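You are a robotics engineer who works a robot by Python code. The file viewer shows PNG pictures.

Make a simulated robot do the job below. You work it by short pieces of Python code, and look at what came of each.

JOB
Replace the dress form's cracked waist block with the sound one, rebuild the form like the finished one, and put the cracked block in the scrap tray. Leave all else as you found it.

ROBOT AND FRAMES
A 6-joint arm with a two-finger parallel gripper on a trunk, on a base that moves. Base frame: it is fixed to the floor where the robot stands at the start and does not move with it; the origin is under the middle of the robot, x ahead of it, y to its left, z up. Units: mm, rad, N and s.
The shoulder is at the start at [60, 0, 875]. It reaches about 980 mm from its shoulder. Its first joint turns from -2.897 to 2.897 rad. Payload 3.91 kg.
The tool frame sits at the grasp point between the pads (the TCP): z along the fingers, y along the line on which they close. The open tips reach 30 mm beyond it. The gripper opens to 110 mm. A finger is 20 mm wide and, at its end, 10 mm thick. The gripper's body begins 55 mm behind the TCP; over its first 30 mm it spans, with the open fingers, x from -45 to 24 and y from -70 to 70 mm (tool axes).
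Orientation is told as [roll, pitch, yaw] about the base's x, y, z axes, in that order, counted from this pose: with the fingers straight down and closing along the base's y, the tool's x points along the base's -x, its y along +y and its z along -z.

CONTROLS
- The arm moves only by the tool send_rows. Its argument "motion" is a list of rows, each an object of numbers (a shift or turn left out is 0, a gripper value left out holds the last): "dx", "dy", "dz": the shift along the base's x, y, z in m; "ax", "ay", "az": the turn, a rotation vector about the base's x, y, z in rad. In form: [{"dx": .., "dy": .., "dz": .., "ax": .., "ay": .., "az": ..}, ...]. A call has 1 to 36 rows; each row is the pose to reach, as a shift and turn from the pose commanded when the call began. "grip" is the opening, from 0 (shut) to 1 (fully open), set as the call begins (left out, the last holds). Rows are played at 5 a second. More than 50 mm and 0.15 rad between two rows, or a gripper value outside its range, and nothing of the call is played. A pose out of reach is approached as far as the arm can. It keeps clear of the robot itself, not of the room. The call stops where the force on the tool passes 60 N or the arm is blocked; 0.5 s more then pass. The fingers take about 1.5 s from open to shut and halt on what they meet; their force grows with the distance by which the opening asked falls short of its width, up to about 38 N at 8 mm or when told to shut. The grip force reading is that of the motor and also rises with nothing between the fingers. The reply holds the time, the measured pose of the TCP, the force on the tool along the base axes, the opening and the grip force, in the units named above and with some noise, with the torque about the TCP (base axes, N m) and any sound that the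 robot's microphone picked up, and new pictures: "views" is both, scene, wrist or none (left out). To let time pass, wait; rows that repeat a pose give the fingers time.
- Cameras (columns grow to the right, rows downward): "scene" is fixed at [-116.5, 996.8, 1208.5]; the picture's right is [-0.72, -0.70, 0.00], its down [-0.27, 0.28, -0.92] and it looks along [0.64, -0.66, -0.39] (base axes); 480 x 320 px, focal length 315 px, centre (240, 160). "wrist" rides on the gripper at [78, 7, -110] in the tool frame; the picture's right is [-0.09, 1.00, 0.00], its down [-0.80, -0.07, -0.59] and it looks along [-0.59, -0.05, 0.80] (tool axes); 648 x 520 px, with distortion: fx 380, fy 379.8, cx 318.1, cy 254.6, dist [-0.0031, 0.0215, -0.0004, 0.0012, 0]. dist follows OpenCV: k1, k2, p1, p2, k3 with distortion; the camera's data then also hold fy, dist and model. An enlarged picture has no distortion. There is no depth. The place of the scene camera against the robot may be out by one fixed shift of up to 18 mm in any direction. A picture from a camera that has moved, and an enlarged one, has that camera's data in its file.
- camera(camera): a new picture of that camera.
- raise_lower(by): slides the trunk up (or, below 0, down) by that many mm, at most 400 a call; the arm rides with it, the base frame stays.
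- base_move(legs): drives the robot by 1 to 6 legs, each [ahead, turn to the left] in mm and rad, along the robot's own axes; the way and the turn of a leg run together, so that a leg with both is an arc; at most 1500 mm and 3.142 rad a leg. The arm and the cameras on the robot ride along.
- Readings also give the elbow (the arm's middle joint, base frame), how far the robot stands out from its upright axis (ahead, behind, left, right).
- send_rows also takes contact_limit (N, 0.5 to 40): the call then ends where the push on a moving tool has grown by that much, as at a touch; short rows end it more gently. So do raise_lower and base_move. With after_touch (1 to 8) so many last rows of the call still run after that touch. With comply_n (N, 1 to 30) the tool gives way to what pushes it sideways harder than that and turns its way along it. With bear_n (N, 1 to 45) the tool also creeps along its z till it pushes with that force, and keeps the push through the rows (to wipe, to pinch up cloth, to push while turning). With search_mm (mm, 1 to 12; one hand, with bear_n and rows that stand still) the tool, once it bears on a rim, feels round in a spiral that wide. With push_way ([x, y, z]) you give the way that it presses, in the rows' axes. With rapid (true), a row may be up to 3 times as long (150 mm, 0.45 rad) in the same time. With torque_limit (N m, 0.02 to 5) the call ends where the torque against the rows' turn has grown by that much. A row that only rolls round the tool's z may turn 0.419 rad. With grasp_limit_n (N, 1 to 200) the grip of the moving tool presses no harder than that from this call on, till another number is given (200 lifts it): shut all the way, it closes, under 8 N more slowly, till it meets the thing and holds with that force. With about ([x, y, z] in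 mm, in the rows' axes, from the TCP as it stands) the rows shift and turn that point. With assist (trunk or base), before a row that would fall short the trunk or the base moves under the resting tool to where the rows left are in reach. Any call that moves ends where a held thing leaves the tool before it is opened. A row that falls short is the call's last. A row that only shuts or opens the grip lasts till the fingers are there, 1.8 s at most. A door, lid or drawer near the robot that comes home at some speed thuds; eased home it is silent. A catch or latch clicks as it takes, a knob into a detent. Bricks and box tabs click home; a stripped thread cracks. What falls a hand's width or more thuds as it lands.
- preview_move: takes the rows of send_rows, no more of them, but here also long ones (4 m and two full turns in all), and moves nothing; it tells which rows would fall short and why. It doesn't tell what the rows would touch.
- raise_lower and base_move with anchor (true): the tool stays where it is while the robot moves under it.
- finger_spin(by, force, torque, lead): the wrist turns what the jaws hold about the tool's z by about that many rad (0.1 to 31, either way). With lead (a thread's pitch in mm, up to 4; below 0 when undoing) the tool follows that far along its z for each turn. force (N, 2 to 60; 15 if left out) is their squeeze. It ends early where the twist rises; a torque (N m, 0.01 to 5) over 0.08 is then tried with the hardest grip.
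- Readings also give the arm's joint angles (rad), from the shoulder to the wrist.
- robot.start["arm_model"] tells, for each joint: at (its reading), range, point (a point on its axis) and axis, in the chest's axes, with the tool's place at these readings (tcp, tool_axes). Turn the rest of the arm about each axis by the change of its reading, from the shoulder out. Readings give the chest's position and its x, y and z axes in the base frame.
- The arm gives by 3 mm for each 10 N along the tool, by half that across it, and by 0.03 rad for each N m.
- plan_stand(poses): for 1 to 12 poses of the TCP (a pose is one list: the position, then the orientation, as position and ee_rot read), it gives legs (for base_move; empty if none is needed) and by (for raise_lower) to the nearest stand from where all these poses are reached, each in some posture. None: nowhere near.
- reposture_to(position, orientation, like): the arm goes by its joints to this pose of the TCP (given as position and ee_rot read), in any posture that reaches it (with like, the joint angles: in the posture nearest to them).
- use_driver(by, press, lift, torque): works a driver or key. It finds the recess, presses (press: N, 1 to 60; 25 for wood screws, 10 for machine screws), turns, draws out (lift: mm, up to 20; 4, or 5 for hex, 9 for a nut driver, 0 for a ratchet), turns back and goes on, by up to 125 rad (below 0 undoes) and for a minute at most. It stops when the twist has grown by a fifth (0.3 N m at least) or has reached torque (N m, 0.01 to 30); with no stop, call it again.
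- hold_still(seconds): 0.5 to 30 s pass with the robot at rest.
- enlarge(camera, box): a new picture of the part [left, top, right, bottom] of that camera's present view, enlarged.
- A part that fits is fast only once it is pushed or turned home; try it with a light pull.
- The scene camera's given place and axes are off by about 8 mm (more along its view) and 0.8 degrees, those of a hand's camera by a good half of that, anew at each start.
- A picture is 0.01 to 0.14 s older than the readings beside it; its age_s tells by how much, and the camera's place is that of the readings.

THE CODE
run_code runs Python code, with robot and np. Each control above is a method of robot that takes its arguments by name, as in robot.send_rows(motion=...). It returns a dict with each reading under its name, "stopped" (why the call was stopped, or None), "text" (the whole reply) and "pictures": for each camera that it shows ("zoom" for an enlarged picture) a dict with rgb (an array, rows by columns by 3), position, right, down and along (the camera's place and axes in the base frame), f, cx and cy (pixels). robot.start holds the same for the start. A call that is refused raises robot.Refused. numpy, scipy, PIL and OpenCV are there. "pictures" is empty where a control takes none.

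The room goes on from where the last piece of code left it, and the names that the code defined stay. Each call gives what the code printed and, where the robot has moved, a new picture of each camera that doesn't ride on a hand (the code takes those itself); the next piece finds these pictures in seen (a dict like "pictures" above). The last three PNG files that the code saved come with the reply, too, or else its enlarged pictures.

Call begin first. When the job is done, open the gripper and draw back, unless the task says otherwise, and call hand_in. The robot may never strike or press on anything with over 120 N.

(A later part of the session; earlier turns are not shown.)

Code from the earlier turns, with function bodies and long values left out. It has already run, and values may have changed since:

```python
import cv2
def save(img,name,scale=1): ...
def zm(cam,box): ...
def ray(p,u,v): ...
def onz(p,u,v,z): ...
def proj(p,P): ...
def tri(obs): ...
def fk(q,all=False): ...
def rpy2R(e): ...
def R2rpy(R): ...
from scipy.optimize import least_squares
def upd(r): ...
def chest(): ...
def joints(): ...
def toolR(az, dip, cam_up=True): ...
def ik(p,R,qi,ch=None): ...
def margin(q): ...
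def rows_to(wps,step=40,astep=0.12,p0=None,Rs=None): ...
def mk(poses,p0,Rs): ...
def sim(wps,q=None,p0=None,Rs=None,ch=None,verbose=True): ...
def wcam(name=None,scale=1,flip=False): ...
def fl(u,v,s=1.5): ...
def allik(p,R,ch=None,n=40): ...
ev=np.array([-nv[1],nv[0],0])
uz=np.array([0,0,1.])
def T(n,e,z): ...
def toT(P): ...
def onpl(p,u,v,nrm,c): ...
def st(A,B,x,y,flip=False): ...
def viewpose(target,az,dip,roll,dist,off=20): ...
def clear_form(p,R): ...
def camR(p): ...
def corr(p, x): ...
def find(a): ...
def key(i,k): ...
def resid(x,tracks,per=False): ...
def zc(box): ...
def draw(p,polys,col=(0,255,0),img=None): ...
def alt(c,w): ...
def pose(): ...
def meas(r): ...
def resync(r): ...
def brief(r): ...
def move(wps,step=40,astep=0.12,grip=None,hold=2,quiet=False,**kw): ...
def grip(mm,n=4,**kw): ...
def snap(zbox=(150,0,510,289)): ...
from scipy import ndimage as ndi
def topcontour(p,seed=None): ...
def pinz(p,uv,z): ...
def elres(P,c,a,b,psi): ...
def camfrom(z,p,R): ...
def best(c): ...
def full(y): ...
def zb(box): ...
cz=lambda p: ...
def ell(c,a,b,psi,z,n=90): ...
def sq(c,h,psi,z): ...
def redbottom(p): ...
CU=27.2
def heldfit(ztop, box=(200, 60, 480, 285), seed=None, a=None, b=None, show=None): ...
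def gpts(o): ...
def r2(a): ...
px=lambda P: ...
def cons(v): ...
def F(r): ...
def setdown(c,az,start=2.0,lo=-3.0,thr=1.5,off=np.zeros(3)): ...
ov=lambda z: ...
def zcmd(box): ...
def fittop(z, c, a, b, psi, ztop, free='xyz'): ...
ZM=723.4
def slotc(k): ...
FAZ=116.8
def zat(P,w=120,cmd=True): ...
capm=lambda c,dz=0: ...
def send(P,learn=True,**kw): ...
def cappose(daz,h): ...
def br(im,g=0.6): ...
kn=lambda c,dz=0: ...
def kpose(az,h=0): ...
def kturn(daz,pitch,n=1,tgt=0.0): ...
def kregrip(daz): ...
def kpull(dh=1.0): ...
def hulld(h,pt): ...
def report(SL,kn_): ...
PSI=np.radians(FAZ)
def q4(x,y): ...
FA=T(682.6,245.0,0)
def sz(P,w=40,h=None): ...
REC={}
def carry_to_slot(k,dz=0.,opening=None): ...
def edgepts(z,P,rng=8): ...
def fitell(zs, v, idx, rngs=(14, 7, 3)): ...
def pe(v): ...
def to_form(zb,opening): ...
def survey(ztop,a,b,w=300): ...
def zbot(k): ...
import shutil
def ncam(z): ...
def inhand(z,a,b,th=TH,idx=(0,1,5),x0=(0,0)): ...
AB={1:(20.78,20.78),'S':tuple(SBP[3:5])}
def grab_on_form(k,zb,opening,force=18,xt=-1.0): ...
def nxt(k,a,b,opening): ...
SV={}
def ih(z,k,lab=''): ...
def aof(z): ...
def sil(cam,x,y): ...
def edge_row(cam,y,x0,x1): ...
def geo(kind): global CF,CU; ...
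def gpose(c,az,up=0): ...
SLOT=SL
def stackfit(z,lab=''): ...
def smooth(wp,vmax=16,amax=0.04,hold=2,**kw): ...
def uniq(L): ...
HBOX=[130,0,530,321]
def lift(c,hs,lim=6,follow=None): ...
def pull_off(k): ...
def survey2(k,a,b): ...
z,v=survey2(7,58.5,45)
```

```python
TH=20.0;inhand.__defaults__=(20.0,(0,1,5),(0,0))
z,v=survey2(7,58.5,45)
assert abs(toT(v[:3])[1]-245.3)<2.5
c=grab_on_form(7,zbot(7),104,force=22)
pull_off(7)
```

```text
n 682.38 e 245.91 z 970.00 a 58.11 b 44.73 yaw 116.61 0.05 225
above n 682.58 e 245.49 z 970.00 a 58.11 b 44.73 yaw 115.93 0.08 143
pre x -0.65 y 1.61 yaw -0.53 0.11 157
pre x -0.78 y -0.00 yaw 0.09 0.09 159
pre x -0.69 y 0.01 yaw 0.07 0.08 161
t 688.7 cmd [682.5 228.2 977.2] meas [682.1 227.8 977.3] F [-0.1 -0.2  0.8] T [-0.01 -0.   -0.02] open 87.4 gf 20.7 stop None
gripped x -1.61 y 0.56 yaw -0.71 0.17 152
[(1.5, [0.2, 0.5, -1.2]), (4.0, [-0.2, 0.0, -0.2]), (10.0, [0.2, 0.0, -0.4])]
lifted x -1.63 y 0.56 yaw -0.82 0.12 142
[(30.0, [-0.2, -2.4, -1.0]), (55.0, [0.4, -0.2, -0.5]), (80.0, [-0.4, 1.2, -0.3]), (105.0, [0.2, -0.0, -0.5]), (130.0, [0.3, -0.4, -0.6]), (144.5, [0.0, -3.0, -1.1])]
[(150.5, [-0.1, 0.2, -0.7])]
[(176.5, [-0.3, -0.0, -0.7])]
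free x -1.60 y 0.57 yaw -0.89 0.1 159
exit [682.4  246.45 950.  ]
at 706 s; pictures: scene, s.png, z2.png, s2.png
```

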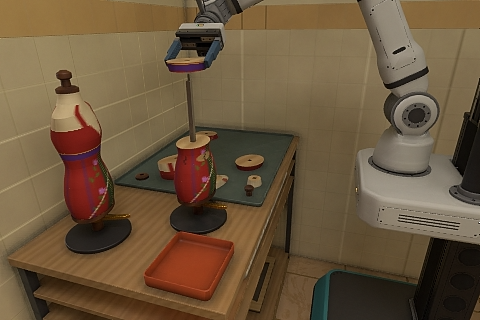

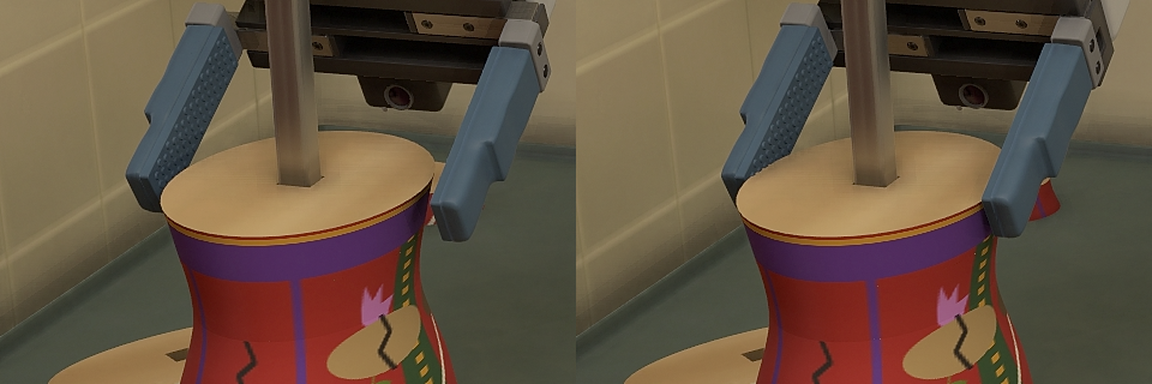

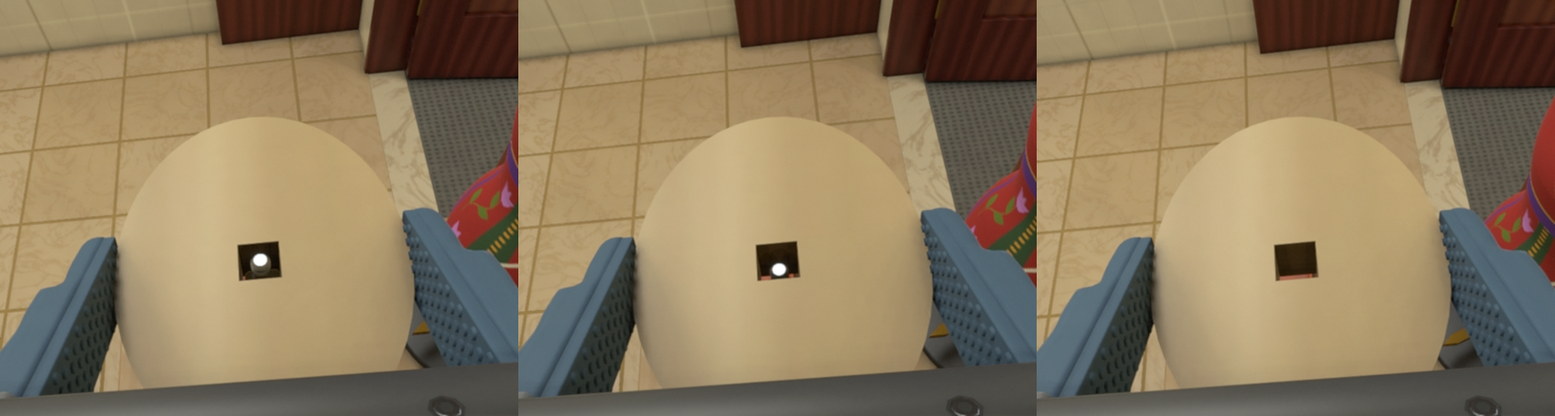

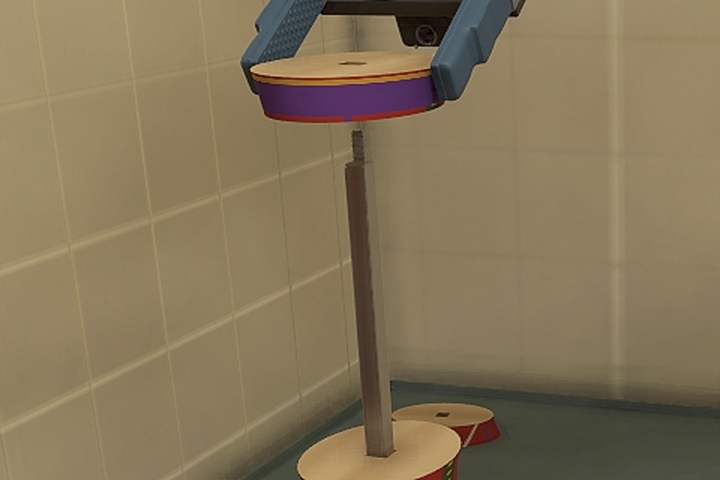

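```python
carry_to_slot(7);shutil.copy('z.png','zc.png')
to_form(zbot(7),95)
z,v=survey2(8,53.5,39.7)
assert abs(toT(v[:3])[1]-245.3)<2.5
c=grab_on_form(8,zbot(8),94,force=22)
pull_off(8)
import os;os.utime('zc.png');os.remove('z2.png')
```

```text
q [0.5  1.12 0.   1.42 1.47 0.99 0.71] margin 0.44 jump 0.08 sing 0.99 err 0.000
t 713.7 cmd [ 821.6 -173.5  760.6] meas [ 823.  -172.6  759.4] F [ 0.2  0.  -1. ] T [0.02 0.04 0.01] open 87.4 gf 21.2 stop None
f0 [-0.3  0.3 -0.7] [(1.5, 0.2), (1.0, 0.5), (0.5, 1.4), (0.0, 3.7)]
t 720.5 cmd [ 821.6 -173.5  750.6] meas [ 821.8 -173.7  750.8] F [-0.2  0.1  0.5] T [-0.02 -0.01  0.  ] open 101.5 gf 0.1 stop None
n 681.83 e 244.13 z 950.00 a 53.46 b 39.63 yaw 117.20 0.05 222
above n 682.36 e 243.80 z 950.00 a 53.46 b 39.63 yaw 116.87 0.05 144
pre x 1.25 y -0.34 yaw 0.38 0.11 161
pre x -0.79 y 0.32 yaw -0.26 0.13 160
t 736.0 cmd [683.5 227.6 957.2] meas [682.7 227.6 957.4] F [-0.1  0.1  0.6] T [ 0.04 -0.    0.02] open 78.3 gf 22.4 stop None
gripped x -1.27 y 0.32 yaw 0.33 0.08 163
[(1.5, [-0.1, -0.1, -0.5]), (4.0, [-0.6, 0.1, -0.7]), (10.0, [-0.1, -0.1, -0.5])]
lifted x -1.25 y 0.31 yaw 0.47 0.11 164
[(30.0, [-0.3, 0.2, -0.2]), (55.0, [-0.8, -0.4, -0.6]), (80.0, [-0.8, -0.0, -1.0]), (105.0, [-0.5, 0.0, -0.6]), (130.0, [-1.4, 0.6, -1.1]), (155.0, [-0.2, -0.1, -0.4]), (164.5, [-0.1, -0.3, -0.8])]
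[(170.5, [-0.4, 0.1, -0.5])]
[(196.5, [0.0, 0.1, -0.4])]
free x -1.26 y 0.28 yaw 0.20 0.07 172
exit [683.2  246.72 930.  ]
at 754 s; pictures: scene, s.png, s2.png, zc.png
```

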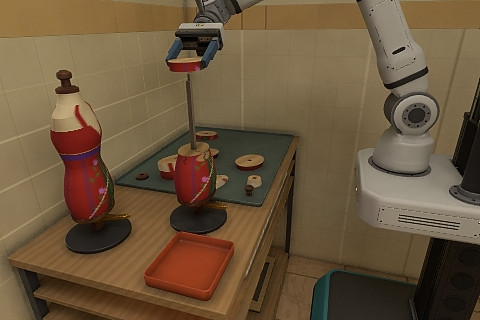

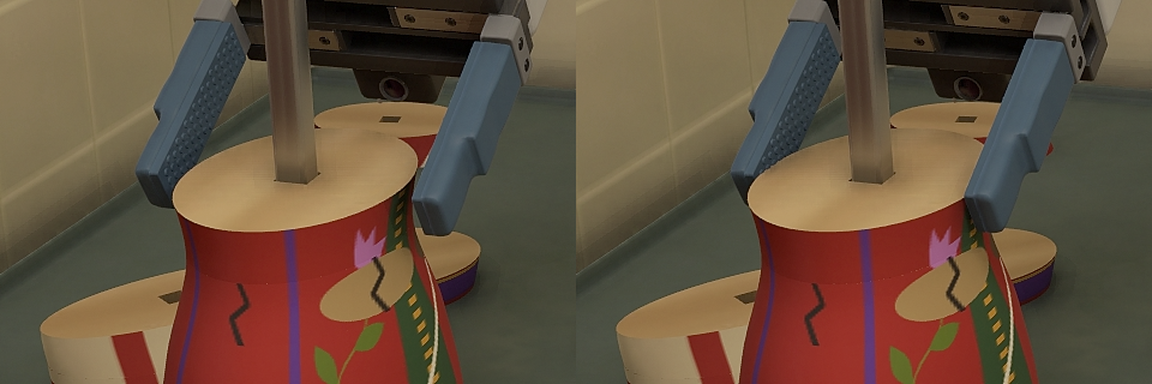

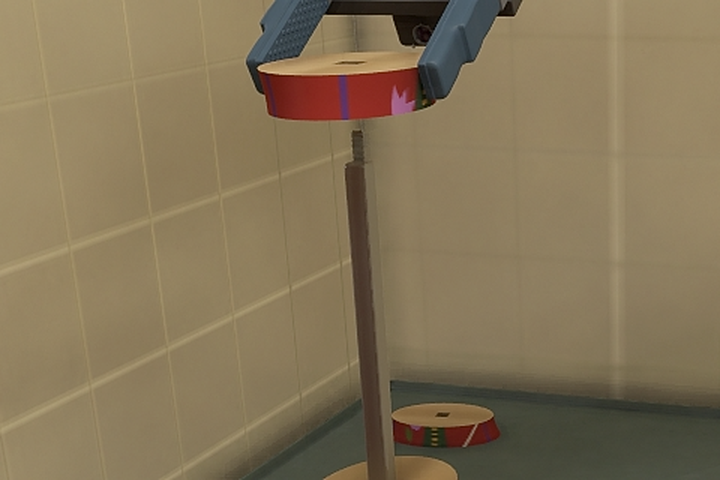

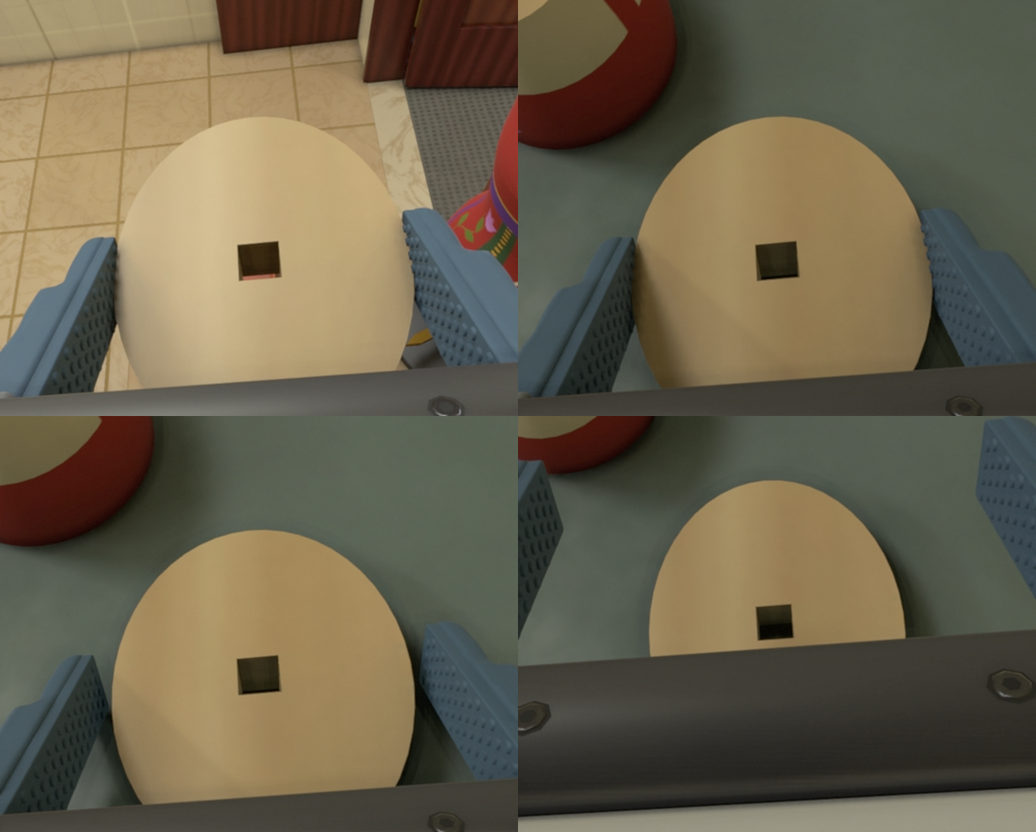

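```python
carry_to_slot(8);shutil.copy('z.png','zc.png')
to_form(zbot(8),97)
z,v=survey2(9,51.1,37.1)
save(br(draw(z,[ell(v[:2],*v[3:],v[2])]),.85),'z.png',1.3)
save(br(sz(FA+uz*900,100)['rgb'],.85),'s.png',1.5)
```

```text
q [0.69 1.05 0.   1.58 1.7  0.89 0.58] margin 0.44 jump 0.08 sing 0.88 err 0.000
t 763.0 cmd [ 762.5 -302.5  760.6] meas [ 762.2 -303.9  760.4] F [-0.1  0.  -0.9] T [-0.03  0.03  0.02] open 78.3 gf 22.3 stop None
f0 [-0.  -0.2 -0.7] [(1.5, 0.0), (1.0, 0.4), (0.5, 0.4), (0.0, 1.5)]
t 769.8 cmd [ 762.5 -302.5  750.6] meas [ 761.2 -301.9  751.6] F [-0.  -0.   0.5] T [ 0.02  0.01 -0.02] open 91.9 gf 0.0 stop None
n 683.95 e 245.86 z 930.00 a 51.11 b 37.17 yaw 116.96 0.06 195
at 778 s; pictures: scene, zc.png, z.png, s.png
```

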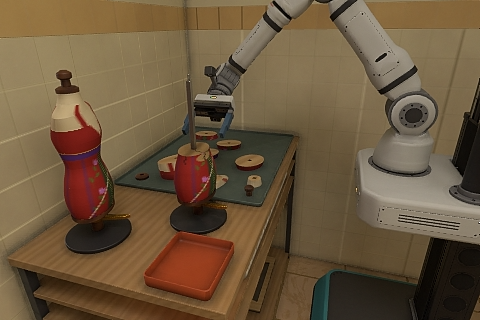

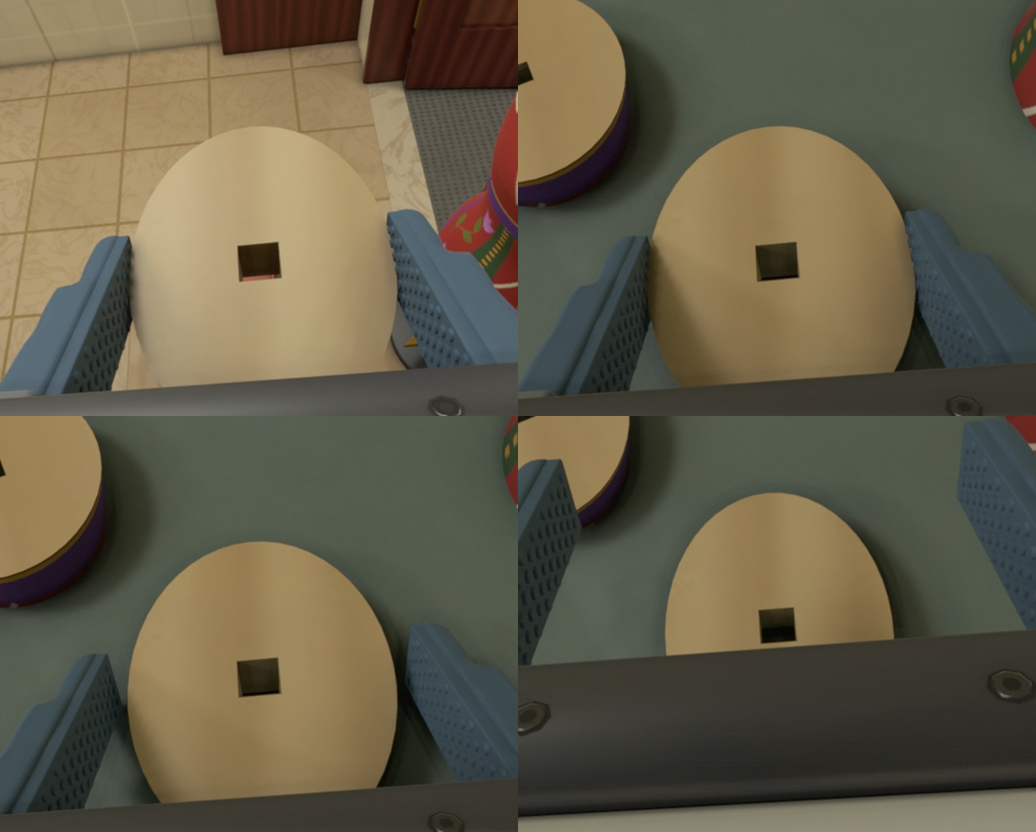

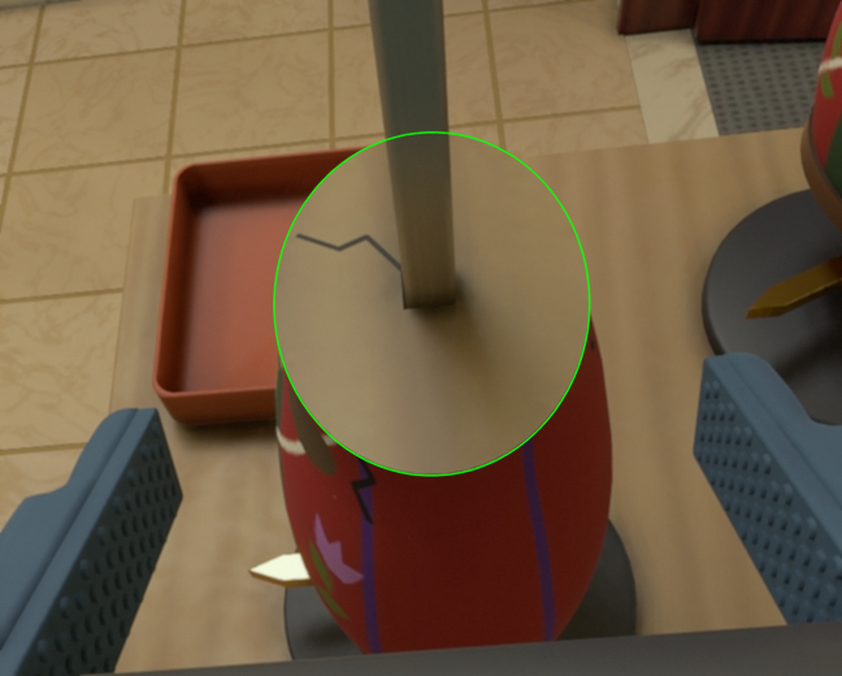

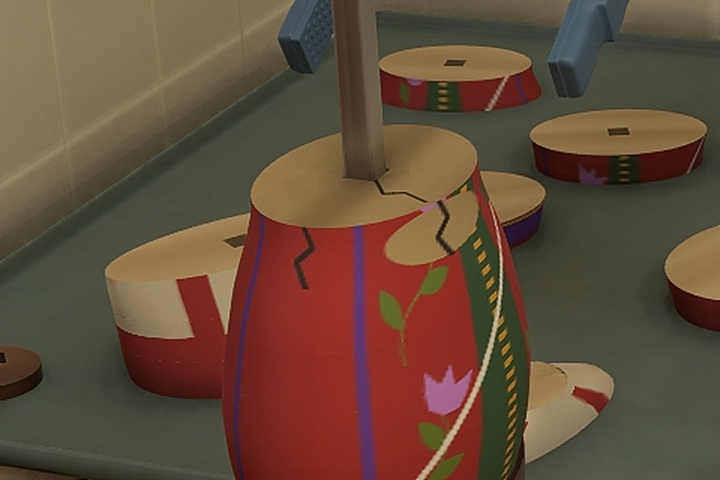

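```python
c=grab_on_form(9,zbot(9),96,force=18)
pull_off(9)
save(br(sz(FA+uz*890,100)['rgb'],.85),'s.png',1.5)
```

```text
above n 682.15 e 245.39 z 930.00 a 51.11 b 37.17 yaw 116.76 0.09 125
pre x -0.69 y -0.29 yaw -0.15 0.14 140
pre x -0.87 y 0.87 yaw 0.04 0.08 139
pre x -0.84 y 0.82 yaw 0.11 0.08 138
t 787.4 cmd [682.3 227.9 937.2] meas [682.7 227.3 937.8] F [0.1 0.  0.6] T [0.02 0.02 0.01] open 78.1 gf 18.7 stop None
gripped x -0.84 y 0.45 yaw -0.46 0.16 136
[(1.5, [2.4, -1.0, -0.0]), (4.0, [-0.1, -0.4, -0.7]), (10.0, [-0.0, -0.2, -0.4])]
lifted x -0.90 y 0.37 yaw 0.10 0.16 145
[(30.0, [-0.3, -0.2, -0.7]), (55.0, [0.0, -0.1, -0.4]), (80.0, [0.0, -0.2, -0.5]), (105.0, [0.0, 0.1, -0.5]), (130.0, [-0.0, -2.7, -1.1]), (155.0, [0.3, -0.4, -0.7]), (184.5, [-0.1, 0.2, -0.7])]
[(190.5, [-0.1, -0.2, -0.3])]
[(216.5, [0.0, 0.1, -0.8])]
free x -0.86 y 0.55 yaw -0.37 0.14 175
exit [682.8  246.17 910.  ]
at 807 s; pictures: scene, z2.png, s2.png, s.png
```

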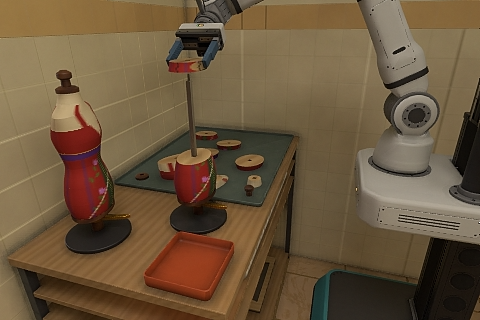

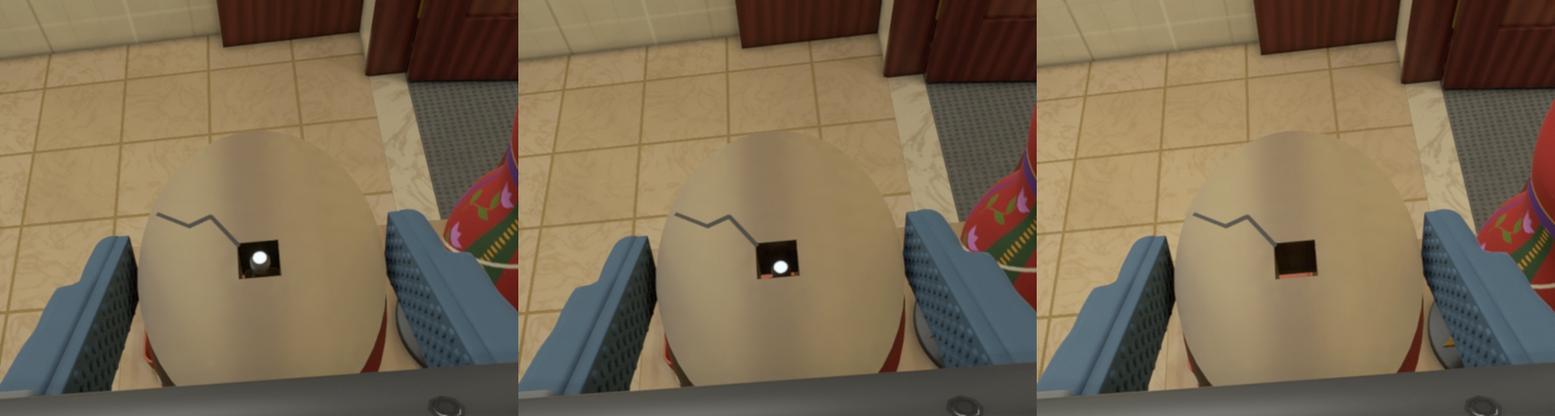

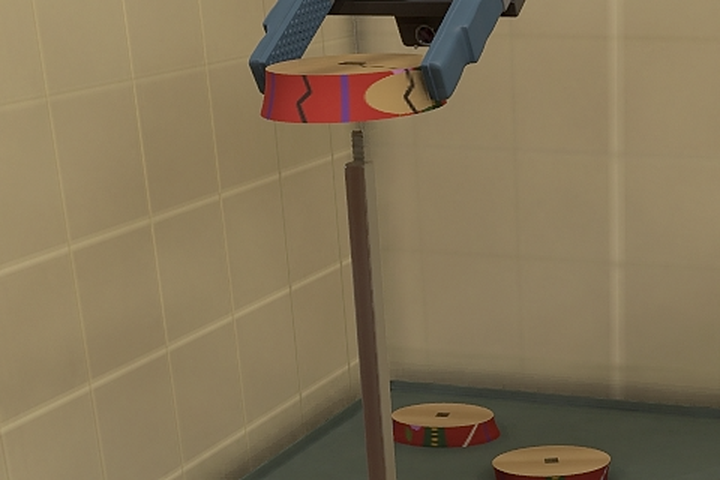

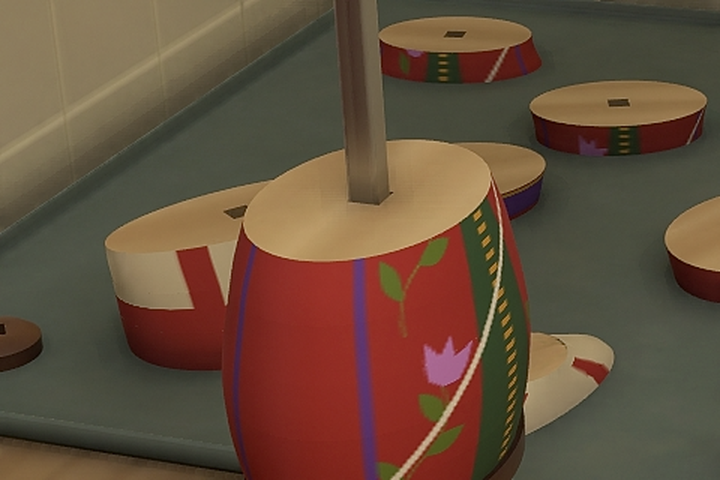

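```python
def vias(k):
    if k==9: return [gpose(T(700,-200,930),75)]
    if k==1: return [gpose(T(640,20,950),SLOT[1][2])]
    return []
def carry_to_slot(k,dz=0.,opening=None):
    c,az=slotc(k);c=c+dz*uz
    zc_=toT(pose()[0])[2]-CU
    wp=[gpose(T(690,70,zc_),FAZ)]+vias(k)+[gpose(c,az,90),gpose(c,az,10)]
    q,mm,jump,sing,err=sim(wp)
    assert mm>0.1 and sing>0.3 and err<1e-3
    r=move(wp[:-1],step=22,astep=0.06,hold=2,quiet=True);assert not r['stopped']
    r=move(wp[-1:],step=15,hold=3);assert not r['stopped']
    REC[k]['held1']=zcmd(HBOX)
    h=setdown(c,az);assert h is not None
    REC[k].update(sc=c,saz=az,sh=h,open=opening or min(110,r['opening']+14))
    r=grip(REC[k]['open'],6);brief(r)
    REC[k]['rel']=zcmd(HBOX)
    r=move([gpose(c,az,25),gpose(c,az,90)],step=15,hold=2,quiet=True)
carry_to_slot(9)
c,az=slotc('S')
wp=[gpose(T(780,-330,ZM),42,120),gpose(c,az,90),gpose(c,az,30)];sim(wp)
r=move(wp,step=22,astep=0.06,hold=4,grip=95/110)
z=zcmd(HBOX);v,md,n_=fitell([z],[c[0],c[1],ZM+TH,*AB['S'],np.radians(az)],[0,1,5]);print(pe(v),md,n_,SLOT['S'])
save(br(draw(z,[ell(v[:2],*v[3:],v[2]),sq(v[:2],6.27,v[5],v[2])]),.85),'z.png',1.3)
```

```text
q [1.01 0.96 0.   1.85 1.62 1.   0.38] margin 0.44 jump 0.09 sing 1.00 err 0.000
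t 816.5 cmd [ 594.  -373.9  760.6] meas [ 593.2 -374.5  761.6] F [-0.2 -0.  -0.7] T [ 0.    0.03 -0.01] open 78.1 gf 18.3 stop None
f0 [ 0.3  0.2 -0.7] [(1.5, 0.1), (1.0, 0.4), (0.5, 0.5), (0.0, 3.6)]
t 823.1 cmd [ 594.  -373.9  750.6] meas [ 593.3 -374.9  750. ] F [ 0.  -0.   0.3] T [-0.    0.01  0.  ] open 92.3 gf 0.0 stop None
q [0.63 1.3  0.   0.91 1.5  0.68 1.17] margin 0.70 jump 0.22 sing 0.68 err 0.000
t 829.7 cmd [ 906.3 -393.4  780.6] meas [ 906.4 -394.9  780.9] F [-0.   0.2 -0.1] T [-0.02  0.02  0.02] open 95.2 gf 0.0 stop None
n 925.06 e -388.92 z 743.40 a 51.07 b 37.08 yaw 37.63 0.07837531038449091 167 (np.float64(925.0), np.float64(-390.0), np.float64(37.0))
at 830 s; pictures: scene, z.png
```

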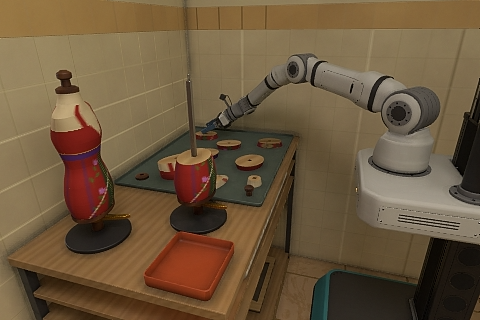

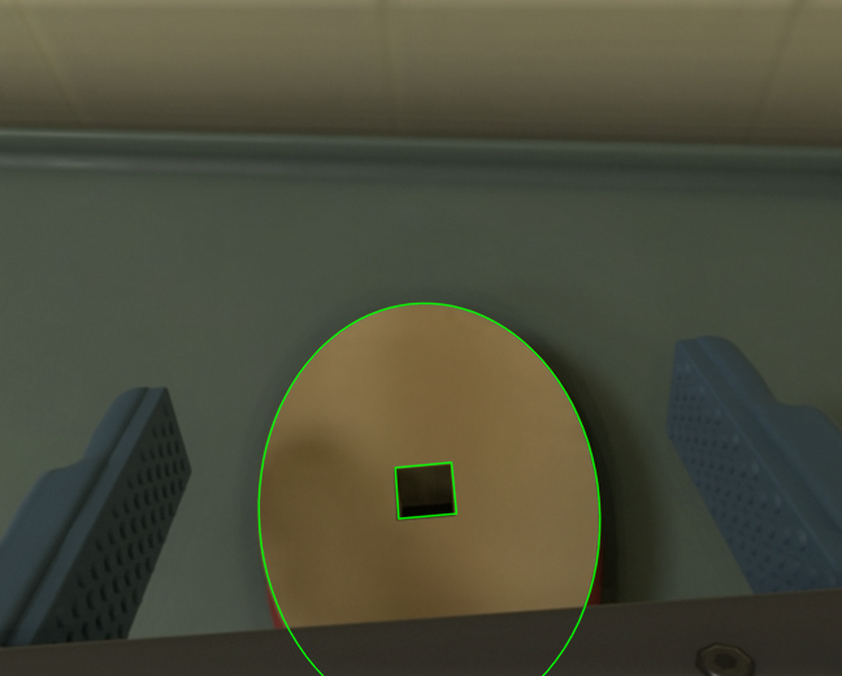

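```python
def sqpts(c,h,psi,z,m=14):
    C=sq(c,h,psi,z);t=np.linspace(0.15,0.85,m)
    return [C[i]+(C[i+1]-C[i])*t[:,None] for i in range(4)]
def lineedge(z,P,rng,f):
    uv=proj(z,P);t=uv[-1]-uv[0];nr=np.array([t[1],-t[0]])/np.linalg.norm(t)
    ss=np.arange(-rng,rng+.01,0.25);pts=uv[:,None]+nr[None,None]*ss[None,:,None]
    val=ndi.map_coordinates(f,[pts[...,1],pts[...,0]],order=1,mode='nearest')
    g=np.gradient(val,axis=1)
    ctr=proj(z,P.mean(0)) ;return uv,nr,ss,g
def holefit(z,ztop=20.0,x0=(-1,0.4,0.),freez=True):
    cam=ncam(z);f=cv2.GaussianBlur(z['rgb'].astype(np.float32).mean(2),(0,0),0.7)
    v=np.array([x0[0],x0[1],ztop,x0[2]]);ppm=cam['f']/140
    for rg in (2.5,1.0,0.5):
        E=[];ctr=proj(cam,v[:3])
        for i,P in enumerate(sqpts(v[:2],6.27,v[3],v[2])):
            uv,nr,ss,g=lineedge(cam,P,max(2.5,rg*ppm),f)
            if (uv.mean(0)-ctr)@nr<0:g=-g
            k=g.argmax(1);w=np.exp(-((np.arange(len(ss))[None]-k[:,None])/5.)**2)*np.clip(g,0,None)**2
            E.append(uv+nr*((w*ss).sum(1)/(w.sum(1)+1e-9))[:,None])
        def res(u):
            out=[]
            for i,e in enumerate(E):
                Q=(pinz(cam,e,u[2])[:,:2]-u[:2])@r2(u[3]);out.append([Q[:,0]-6.27,Q[:,1]+6.27,Q[:,0]+6.27,Q[:,1]-6.27][i])
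            return np.r_[np.concatenate(out),(u[2]-ztop)*(0.02 if freez else 5)]
        s=least_squares(res,v,loss='cauchy',f_scale=0.1,x_scale=[1,1,1,.02]);v=s.x
    return v,float(np.median(np.abs(s.fun)))
def studfit(z,hv,ztip):
    cam=ncam(z);g=z['rgb'].astype(float).min(2)
    m=np.zeros(g.shape,np.uint8);cv2.fillPoly(m,[np.round(proj(cam,sq(hv[:2],6.0,hv[3],hv[2]))).astype(np.int32)],1)
    gm=g*m;b=ndi.binary_opening(gm>0.8*gm.max(),iterations=1);lab,n_=ndi.label(b)
    if n_==0:return None,0
    k=1+np.argmax(np.bincount(lab.ravel())[1:]);yy,xx=np.nonzero(lab==k)
    P=pinz(cam,np.stack([xx,yy],1).astype(float),ztip)[:,:2]
    rad=(P[:,1].max()-P[:,1].min())/2
    return np.array([P[:,0].max()-rad,(P[:,1].max()+P[:,1].min())/2]),rad
for k in (1,2,6,7,8,9):
    for nm,dh in (('z_in',-3 if k<3 else -4),('z_stud',2)):
        z=REC[k][nm];hv,md=holefit(z,21 if k in(1,) else 22 if k==6 else 20)
        st_,rad=studfit(z,hv,1115.3-(1098.5+dh))
        print(k,nm,'hole x %.2f y %.2f z %.2f yaw %.2f'%(*hv[:3],np.degrees(hv[3])),round(md,3),'stud',st_.round(2),round(rad,2),'diff',(st_-hv[:2]).round(2),'c',toT(REC[k].get('cexit',REC[k]['c']))[:2].round(2))
```

```text
1 z_in hole x -1.51 y 0.44 z 20.46 yaw -0.11 0.021 stud [-1.13  0.4 ] 1.89 diff [ 0.38 -0.04] c [683.  244.9]
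1 z_stud hole x -1.58 y 0.43 z 20.55 yaw 0.05 0.02 stud [-0.35  0.19] 1.87 diff [ 1.23 -0.24] c [683.  244.9]
2 z_in hole x -0.85 y 0.50 z 20.81 yaw 0.05 0.02 stud [-1.61  0.85] 1.86 diff [-0.76  0.35] c [682.57 246.15]
2 z_stud hole x -1.02 y 0.49 z 21.04 yaw -0.03 0.024 stud [-2.75  0.78] 1.91 diff [-1.73  0.29] c [682.57 246.15]
6 z_in hole x -1.21 y 0.40 z 21.91 yaw 0.00 0.032 stud [-2.11  0.11] 1.81 diff [-0.9  -0.28] c [683.17 246.88]
6 z_stud hole x -1.39 y 0.39 z 22.17 yaw 0.05 0.025 stud [-2.08  0.59] 1.76 diff [-0.69  0.2 ] c [683.17 246.88]
7 z_in hole x -0.33 y 0.40 z 18.76 yaw 0.31 0.028 stud [-1.29  0.07] 1.82 diff [-0.96 -0.33] c [682.4  246.45]
7 z_stud hole x -0.60 y 0.39 z 19.18 yaw 0.08 0.023 stud [-1.08  0.17] 1.87 diff [-0.47 -0.22] c [682.4  246.45]
8 z_in hole x -0.62 y 0.40 z 18.74 yaw 0.35 0.03 stud [-1.54  0.6 ] 1.82 diff [-0.92  0.2 ] c [683.2  246.72]
8 z_stud hole x -0.65 y 0.40 z 18.81 yaw 0.38 0.03 stud [ 0.12 -0.02] 1.78 diff [ 0.76 -0.41] c [683.2  246.72]
9 z_in hole x 0.01 y 0.49 z 19.12 yaw 0.05 0.025 stud [-0.48  0.06] 1.82 diff [-0.49 -0.44] c [682.8  246.17]
9 z_stud hole x -0.27 y 0.48 z 19.55 yaw -0.01 0.023 stud [-0.29 -0.37] 1.88 diff [-0.02 -0.85] c [682.8  246.17]
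at 830 s; pictures: none, as the robot has not moved
```

```python
ZBOX=[262,140,398,249]
def hv_now(ztop=20.,lab='',x0=(-1,0.4,0.),box=None):
    z=zcmd(box or ZBOX);hv,md=holefit(z,ztop,x0)
    print(lab,'hole x %.2f y %.2f z %.2f yaw %.2f'%(*hv[:3],np.degrees(hv[3])),round(md,3));return z,hv,md
def pick(k,c,az,opening,force=20,xt=-0.8,ztop=20.,dz=0.):
    c=c.copy()
    r=move([gpose(c,az,30)],step=15,hold=3,grip=opening/110,quiet=True);assert not r['stopped']
    z=zcmd([230,170,430,330]);hv,md=holefit(z,ztop-30);print('above',hv[:3].round(2),round(np.degrees(hv[3]),2),round(md,3))
    assert md<0.1 and np.abs(hv[:2]).max()<4
    for it in range(3):
        f=np.array([np.cos(np.radians(az)),np.sin(np.radians(az)),0]);l=np.cross(uz,f)
        c=c+f*(hv[0]-xt)*(1 if it==0 else .8)+l*(hv[1]-0.42)*(1 if it==0 else .8);az=az+np.degrees(hv[3])*(abs(hv[3])>0.006)
        if it==0: r=move([gpose(c,az,28),gpose(c,az,0)],step=5,hold=4,contact_limit=3,quiet=True);assert not r['stopped']
        else: r=send([gpose(c,az,0)]*4,learn=False)
        z,hv,md=hv_now(ztop,'pre')
        if abs(hv[0]-xt)<1.0 and abs(hv[1]-0.42)<0.6 and abs(hv[3])<0.012:break
    r=grip(0,8,grasp_limit_n=force);brief(r)
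    r=move([gpose(c,az,8)],step=3,hold=3,quiet=True)
    z,hv,md=hv_now(ztop,'held');assert abs(hv[2]-ztop)<3,'not lifted'
    r=move([gpose(c,az,90)],step=15,hold=1,quiet=True)
    return hv
AXN,AXE=682.85,245.6
def over_post(k,hv,th=20.):
    c=T(AXN+(hv[1]-0.42),AXE-hv[0],-(hv[2]-th));az=FAZ-np.degrees(hv[3])
    wp=vias(k)+[gpose(T(690,70,1128),FAZ),gpose(c,az,1128)]
    q,mm,jump,sing,err=sim(wp,verbose=False);assert mm>0.1 and sing>0.3 and err<1e-3,(mm,sing,err)
    r=move(wp[:-1],step=22,astep=0.06,hold=2,quiet=True);assert not r['stopped']
    r=move(wp[-1:],step=15,hold=3);assert not r['stopped']
    return c,az
sc,saz=slotc('S')
hv=pick('S',sc,saz,95)
move([gpose(T(800,-250,ZM),65,180)],step=22,astep=0.06,hold=0,quiet=True)
c,az=over_post('S',hv)
z,hv,md=hv_now(20,'over')
r=move([gpose(c,az,1101)],step=4,hold=4,contact_limit=3)
z,hv,md=hv_now(20,'stud');st_,rad=studfit(z,hv,1115.3-(c[2]+1101));print((st_-hv[:2]).round(2),rad)
save(br(z['rgb'],.85),'z.png');save(br(sz(FA+uz*1100,80)['rgb'],.85),'s.png',1.5)
```

```text
above [-0.93  1.25 -8.24] -0.35 0.024
pre hole x -0.63 y -0.29 z 23.04 yaw 0.44 0.03
pre hole x -0.78 y -0.09 z 22.32 yaw -0.12 0.029
t 836.5 cmd [ 906.3 -393.1  750.6] meas [ 906.4 -393.5  750.3] F [0.1 0.1 0.5] T [-0.03 -0.02  0.03] open 78.6 gf 19.0 stop None
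held hole x -1.08 y 0.38 z 22.07 yaw -0.18 0.032
t 849.6 cmd [ 682.9  227.7 1153.1] meas [ 683.3  228.3 1153.6] F [ 0.1  0.2 -1. ] T [-0.    0.04  0.01] open 78.6 gf 18.4 stop None
over hole x -1.51 y 0.30 z 22.64 yaw 0.07 0.01
t 852.0 cmd [ 682.9  227.7 1126.1] meas [ 684.   228.7 1126. ] F [ 0.2  0.1 -0.5] T [-0.    0.01 -0.03] open 78.6 gf 18.4 stop None
stud hole x -1.47 y 0.30 z 22.57 yaw 0.08 0.008
[-0.38  0.03] 1.937162620922317
at 852 s; pictures: scene, z.png, s.png
```

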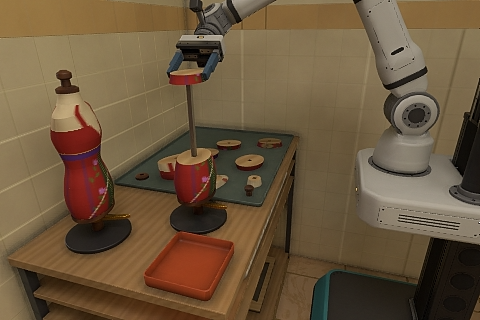

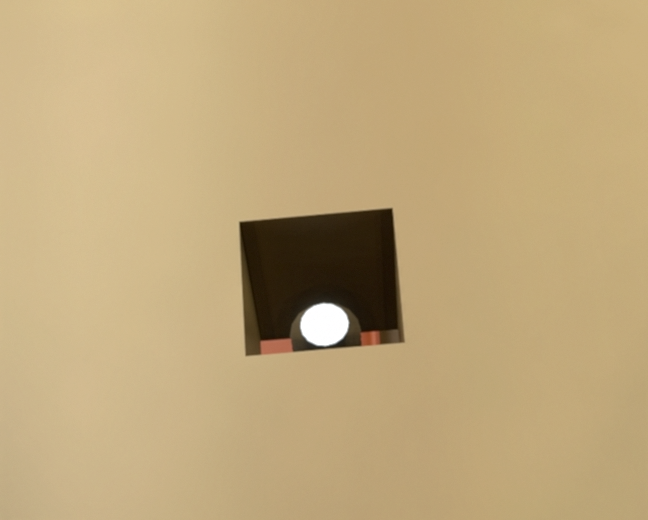

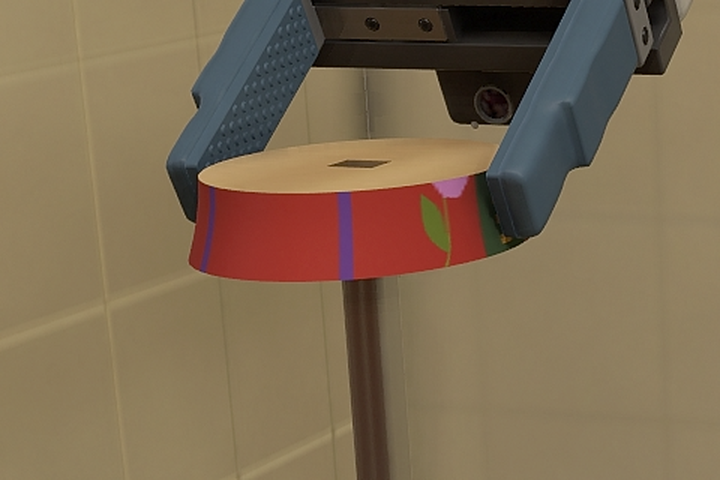

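```python
def descend(c,az,hs,w=0.6,fmax=4.5,hold=3,gain=0.2):
    out=[]
    for h in hs:
        for tr_ in range(4):
            r=move([gpose(c,az,h)],step=4,hold=hold,quiet=True,contact_limit=6);f=F(r)+[0,0,w]
            out.append((round(float(h),1),f.round(1).tolist()))
            if np.abs(f[:2]).max()>0.8: c+=T(*np.clip(f[:2]*gain,-.5,.5),0)
            if r['stopped'] or f[2]>fmax: print('HALT',out);return False
            if f[2]<2:break
    print(out);return True
c=c-0.3*ev
ok=descend(c,az,[1100,1099,1098,1097,1096,1095,1093,1090])
z,hv,md=hv_now(20,'on');save(br(z['rgb'],.85),'z.png');print(toT(c))
```

```text
[(1100.0, [0.0, -0.2, -0.1]), (1099.0, [-0.3, 0.1, -0.2]), (1098.0, [-0.1, 0.1, 0.2]), (1097.0, [0.2, -2.3, 0.8]), (1096.0, [0.4, -0.6, -0.1]), (1095.0, [0.5, 0.5, -0.0]), (1093.0, [0.2, -0.0, 0.0]), (1090.0, [0.5, 0.1, -0.0])]
on hole x -1.43 y 0.30 z 22.52 yaw -0.01 0.011
[682.84607226 245.91106629  -2.073338  ]
at 860 s; pictures: scene, z.png
```

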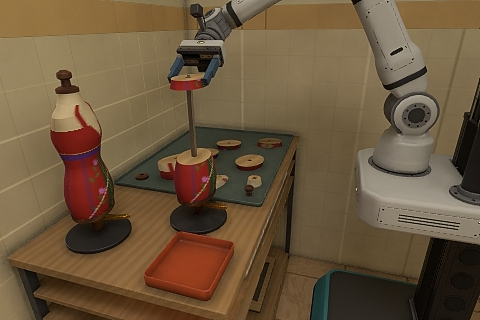

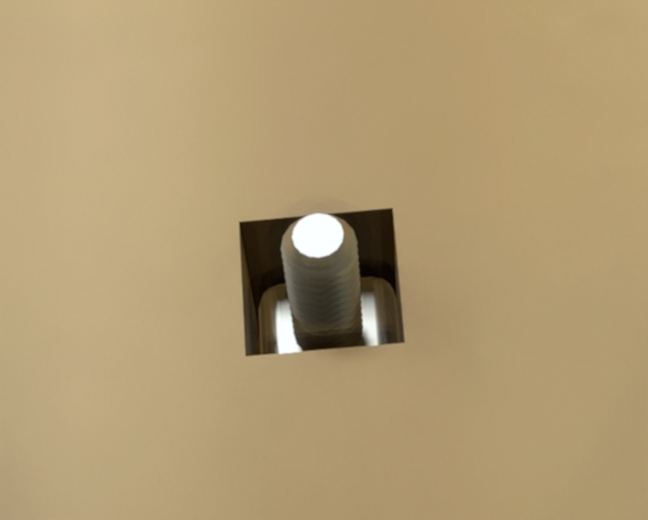

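```python
def seat(c,az,zs,w=0.6,thr=2.0,opening=95,start=4.5):
    h0=toT(pose()[0])[2]-CU-c[2]
    hs=list(np.arange(h0-15,zs+start+8,-20))+[zs+start]
    assert descend(c,az,hs,w)
    out=[]
    for h in np.arange(zs+start-0.7,zs-4,-0.7):
        r=send([gpose(c,az,h)]*4,learn=False,views='none');f=F(r)+[0,0,w];out.append((round(float(h),1),float(f[2].round(1))))
        if f[2]>thr:break
    print('seat',out,f.round(1))
    assert f[2]>thr
    r=grip(opening,6);brief(r)
    return h
def leave(c,az,h):
    r=move([gpose(c-6*ev,az,h+12)],step=4,hold=0,quiet=True,contact_limit=3);assert not r['stopped']
    r=move([gpose(c-60*ev,az,h+30)],step=12,hold=3,quiet=True);assert not r['stopped']
    z=zat(FA+uz*(h+10),330);save(br(z['rgb'],.85),'z.png')
    save(br(sz(FA+uz*(h+0),90)['rgb'],.8),'s.png',1.6)
    r=move([gpose(T(683,90,max(h+40,950)),FAZ)],step=20,hold=0,quiet=True);assert not r['stopped']
h=seat(c,az,910)
leave(c,az,h)
```

```text
[(1075.0, [-0.2, -0.4, -0.1]), (1055.0, [-0.3, -0.3, -0.4]), (1035.0, [-0.1, -0.1, -0.1]), (1015.0, [-0.1, -0.1, -0.4]), (995.0, [0.1, -0.2, 0.0]), (975.0, [1.2, 0.5, 0.4]), (955.0, [0.4, 0.3, -0.2]), (935.0, [-0.7, 0.2, 0.2]), (914.5, [-0.1, 0.0, -0.2])]
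seat [(913.8, 0.0), (913.1, -0.2), (912.4, 0.5), (911.7, 0.2), (911.0, -0.1), (910.3, 0.9), (909.6, 3.3)] [-0.  -0.1  3.3]
t 884.5 cmd [683.2 227.  934.7] meas [683.8 227.  935.8] F [0.1 0.2 0.7] T [ 0.02 -0.   -0.01] open 94.6 gf 0.1 stop None
at 889 s; pictures: scene, z.png, s.png
```

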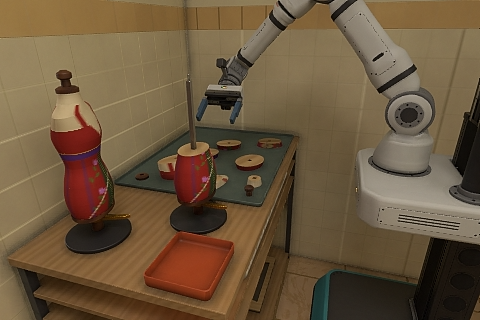

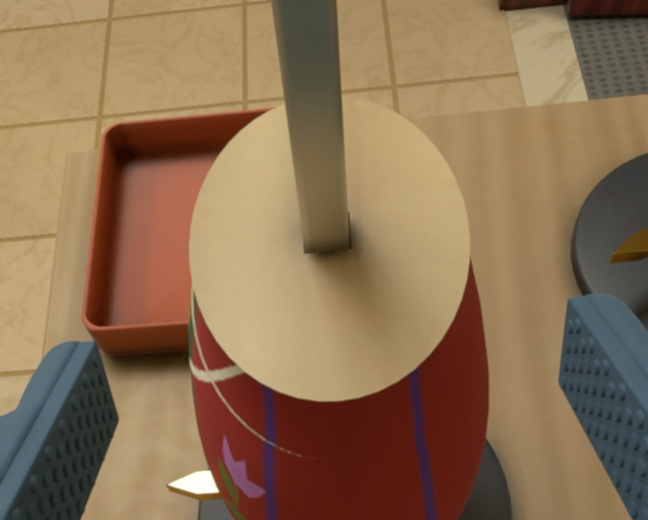

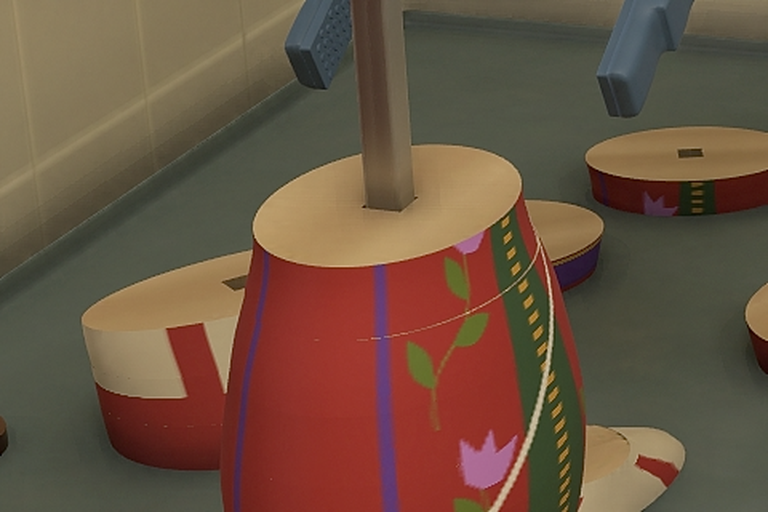

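```python
AXE=244.8
def to_slot(k,opening):
    c,az=REC[k]['sc'],REC[k]['saz']
    wp=vias(k)+[gpose(c,az,100)]
    q,mm,jump,sing,err=sim(wp,verbose=False);assert mm>0.1 and sing>0.3 and err<1e-3,(mm,sing,err)
    r=move(wp,step=25,astep=0.07,hold=1,grip=opening/110,quiet=True);assert not r['stopped']
    return c,az
def thread(k,hv,th=20.,w=0.6):
    c,az=over_post(k,hv,th)
    r=move([gpose(c,az,1101.5)],step=4,hold=4,contact_limit=3,quiet=True);assert not r['stopped']
    for it in range(3):
        z,hv2,md=hv_now(hv[2],'stud',x0=(hv[0],hv[1],hv[3]));st_,rad=studfit(z,hv2,1115.3-(c[2]+1101.5));d=st_-hv2[:2]-[0.3,0.0];print('  offset',d.round(2),round(rad,2))
        assert 1.6<rad<2.3 and np.abs(d).max()<3
        if np.abs(d).max()<0.6:break
        c+=T(-d[1]*0.7,d[0]*0.7,0);r=send([gpose(c,az,1101.5)]*4,learn=False)
    assert descend(c,az,[1100,1099,1098,1097,1096,1095,1093,1090],w)
    print('c',toT(c).round(2));return c,az
def rebuild(k,opening,force=22):
    sc,saz=to_slot(k,opening)
    hv=pick(k,sc,saz,opening,force)
    c,az=thread(k,hv)
    h=seat(c,az,zbot(k),opening=opening)
    leave(c,az,h)
rebuild(8,94)
```

```text
above [-2.99  1.09 -8.56] 0.18 0.014
pre hole x -0.47 y -0.13 z 21.80 yaw 0.42 0.013
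t 900.3 cmd [ 760.3 -302.7  750.6] meas [ 760.6 -302.8  751.7] F [-0.1  0.1  0.5] T [-0.01  0.   -0.03] open 78.3 gf 22.3 stop None
held hole x -0.82 y 0.29 z 21.55 yaw 0.48 0.011
t 911.6 cmd [ 682.6  226.6 1153.6] meas [ 680.8  227.1 1154.2] F [ 0.1  0.3 -1. ] T [ 0.   -0.01  0.02] open 78.3 gf 22.3 stop None
stud hole x -0.91 y 0.27 z 21.69 yaw 0.50 0.012
  offset [-0.58  0.41] 1.94
[(1100.0, [-0.1, 0.4, 0.1]), (1099.0, [0.2, -0.1, 0.3]), (1098.0, [-0.1, -0.5, 0.7]), (1097.0, [0.9, -0.1, -0.2]), (1096.0, [0.2, -0.3, 0.2]), (1095.0, [0.0, -0.3, 0.3]), (1093.0, [0.1, -0.2, 0.1]), (1090.0, [-0.2, -0.3, 0.4])]
c [682.91 245.61  -1.55]
[(1075.0, [-0.9, 0.2, 0.2]), (1055.0, [-0.1, -0.4, 0.0]), (1035.0, [-0.3, -0.4, -0.0]), (1015.0, [0.1, -2.2, 0.9]), (995.0, [2.0, 0.4, 0.4]), (975.0, [0.2, -0.4, -0.3]), (955.0, [-0.9, 0.2, -0.1]), (934.5, [-0.2, -0.2, 0.4])]
seat [(933.8, 0.3), (933.1, 0.1), (932.4, 0.4), (931.7, 0.8), (931.0, 0.5), (930.3, 2.0)] [-0.5 -0.3  2. ]
t 944.1 cmd [682.8 226.3 955.9] meas [682.9 226.6 957. ] F [ 0.1 -0.1  0.3] T [-0.02  0.02 -0.03] open 94.0 gf 0.0 stop None
at 949 s; pictures: scene, z.png, s.png
```

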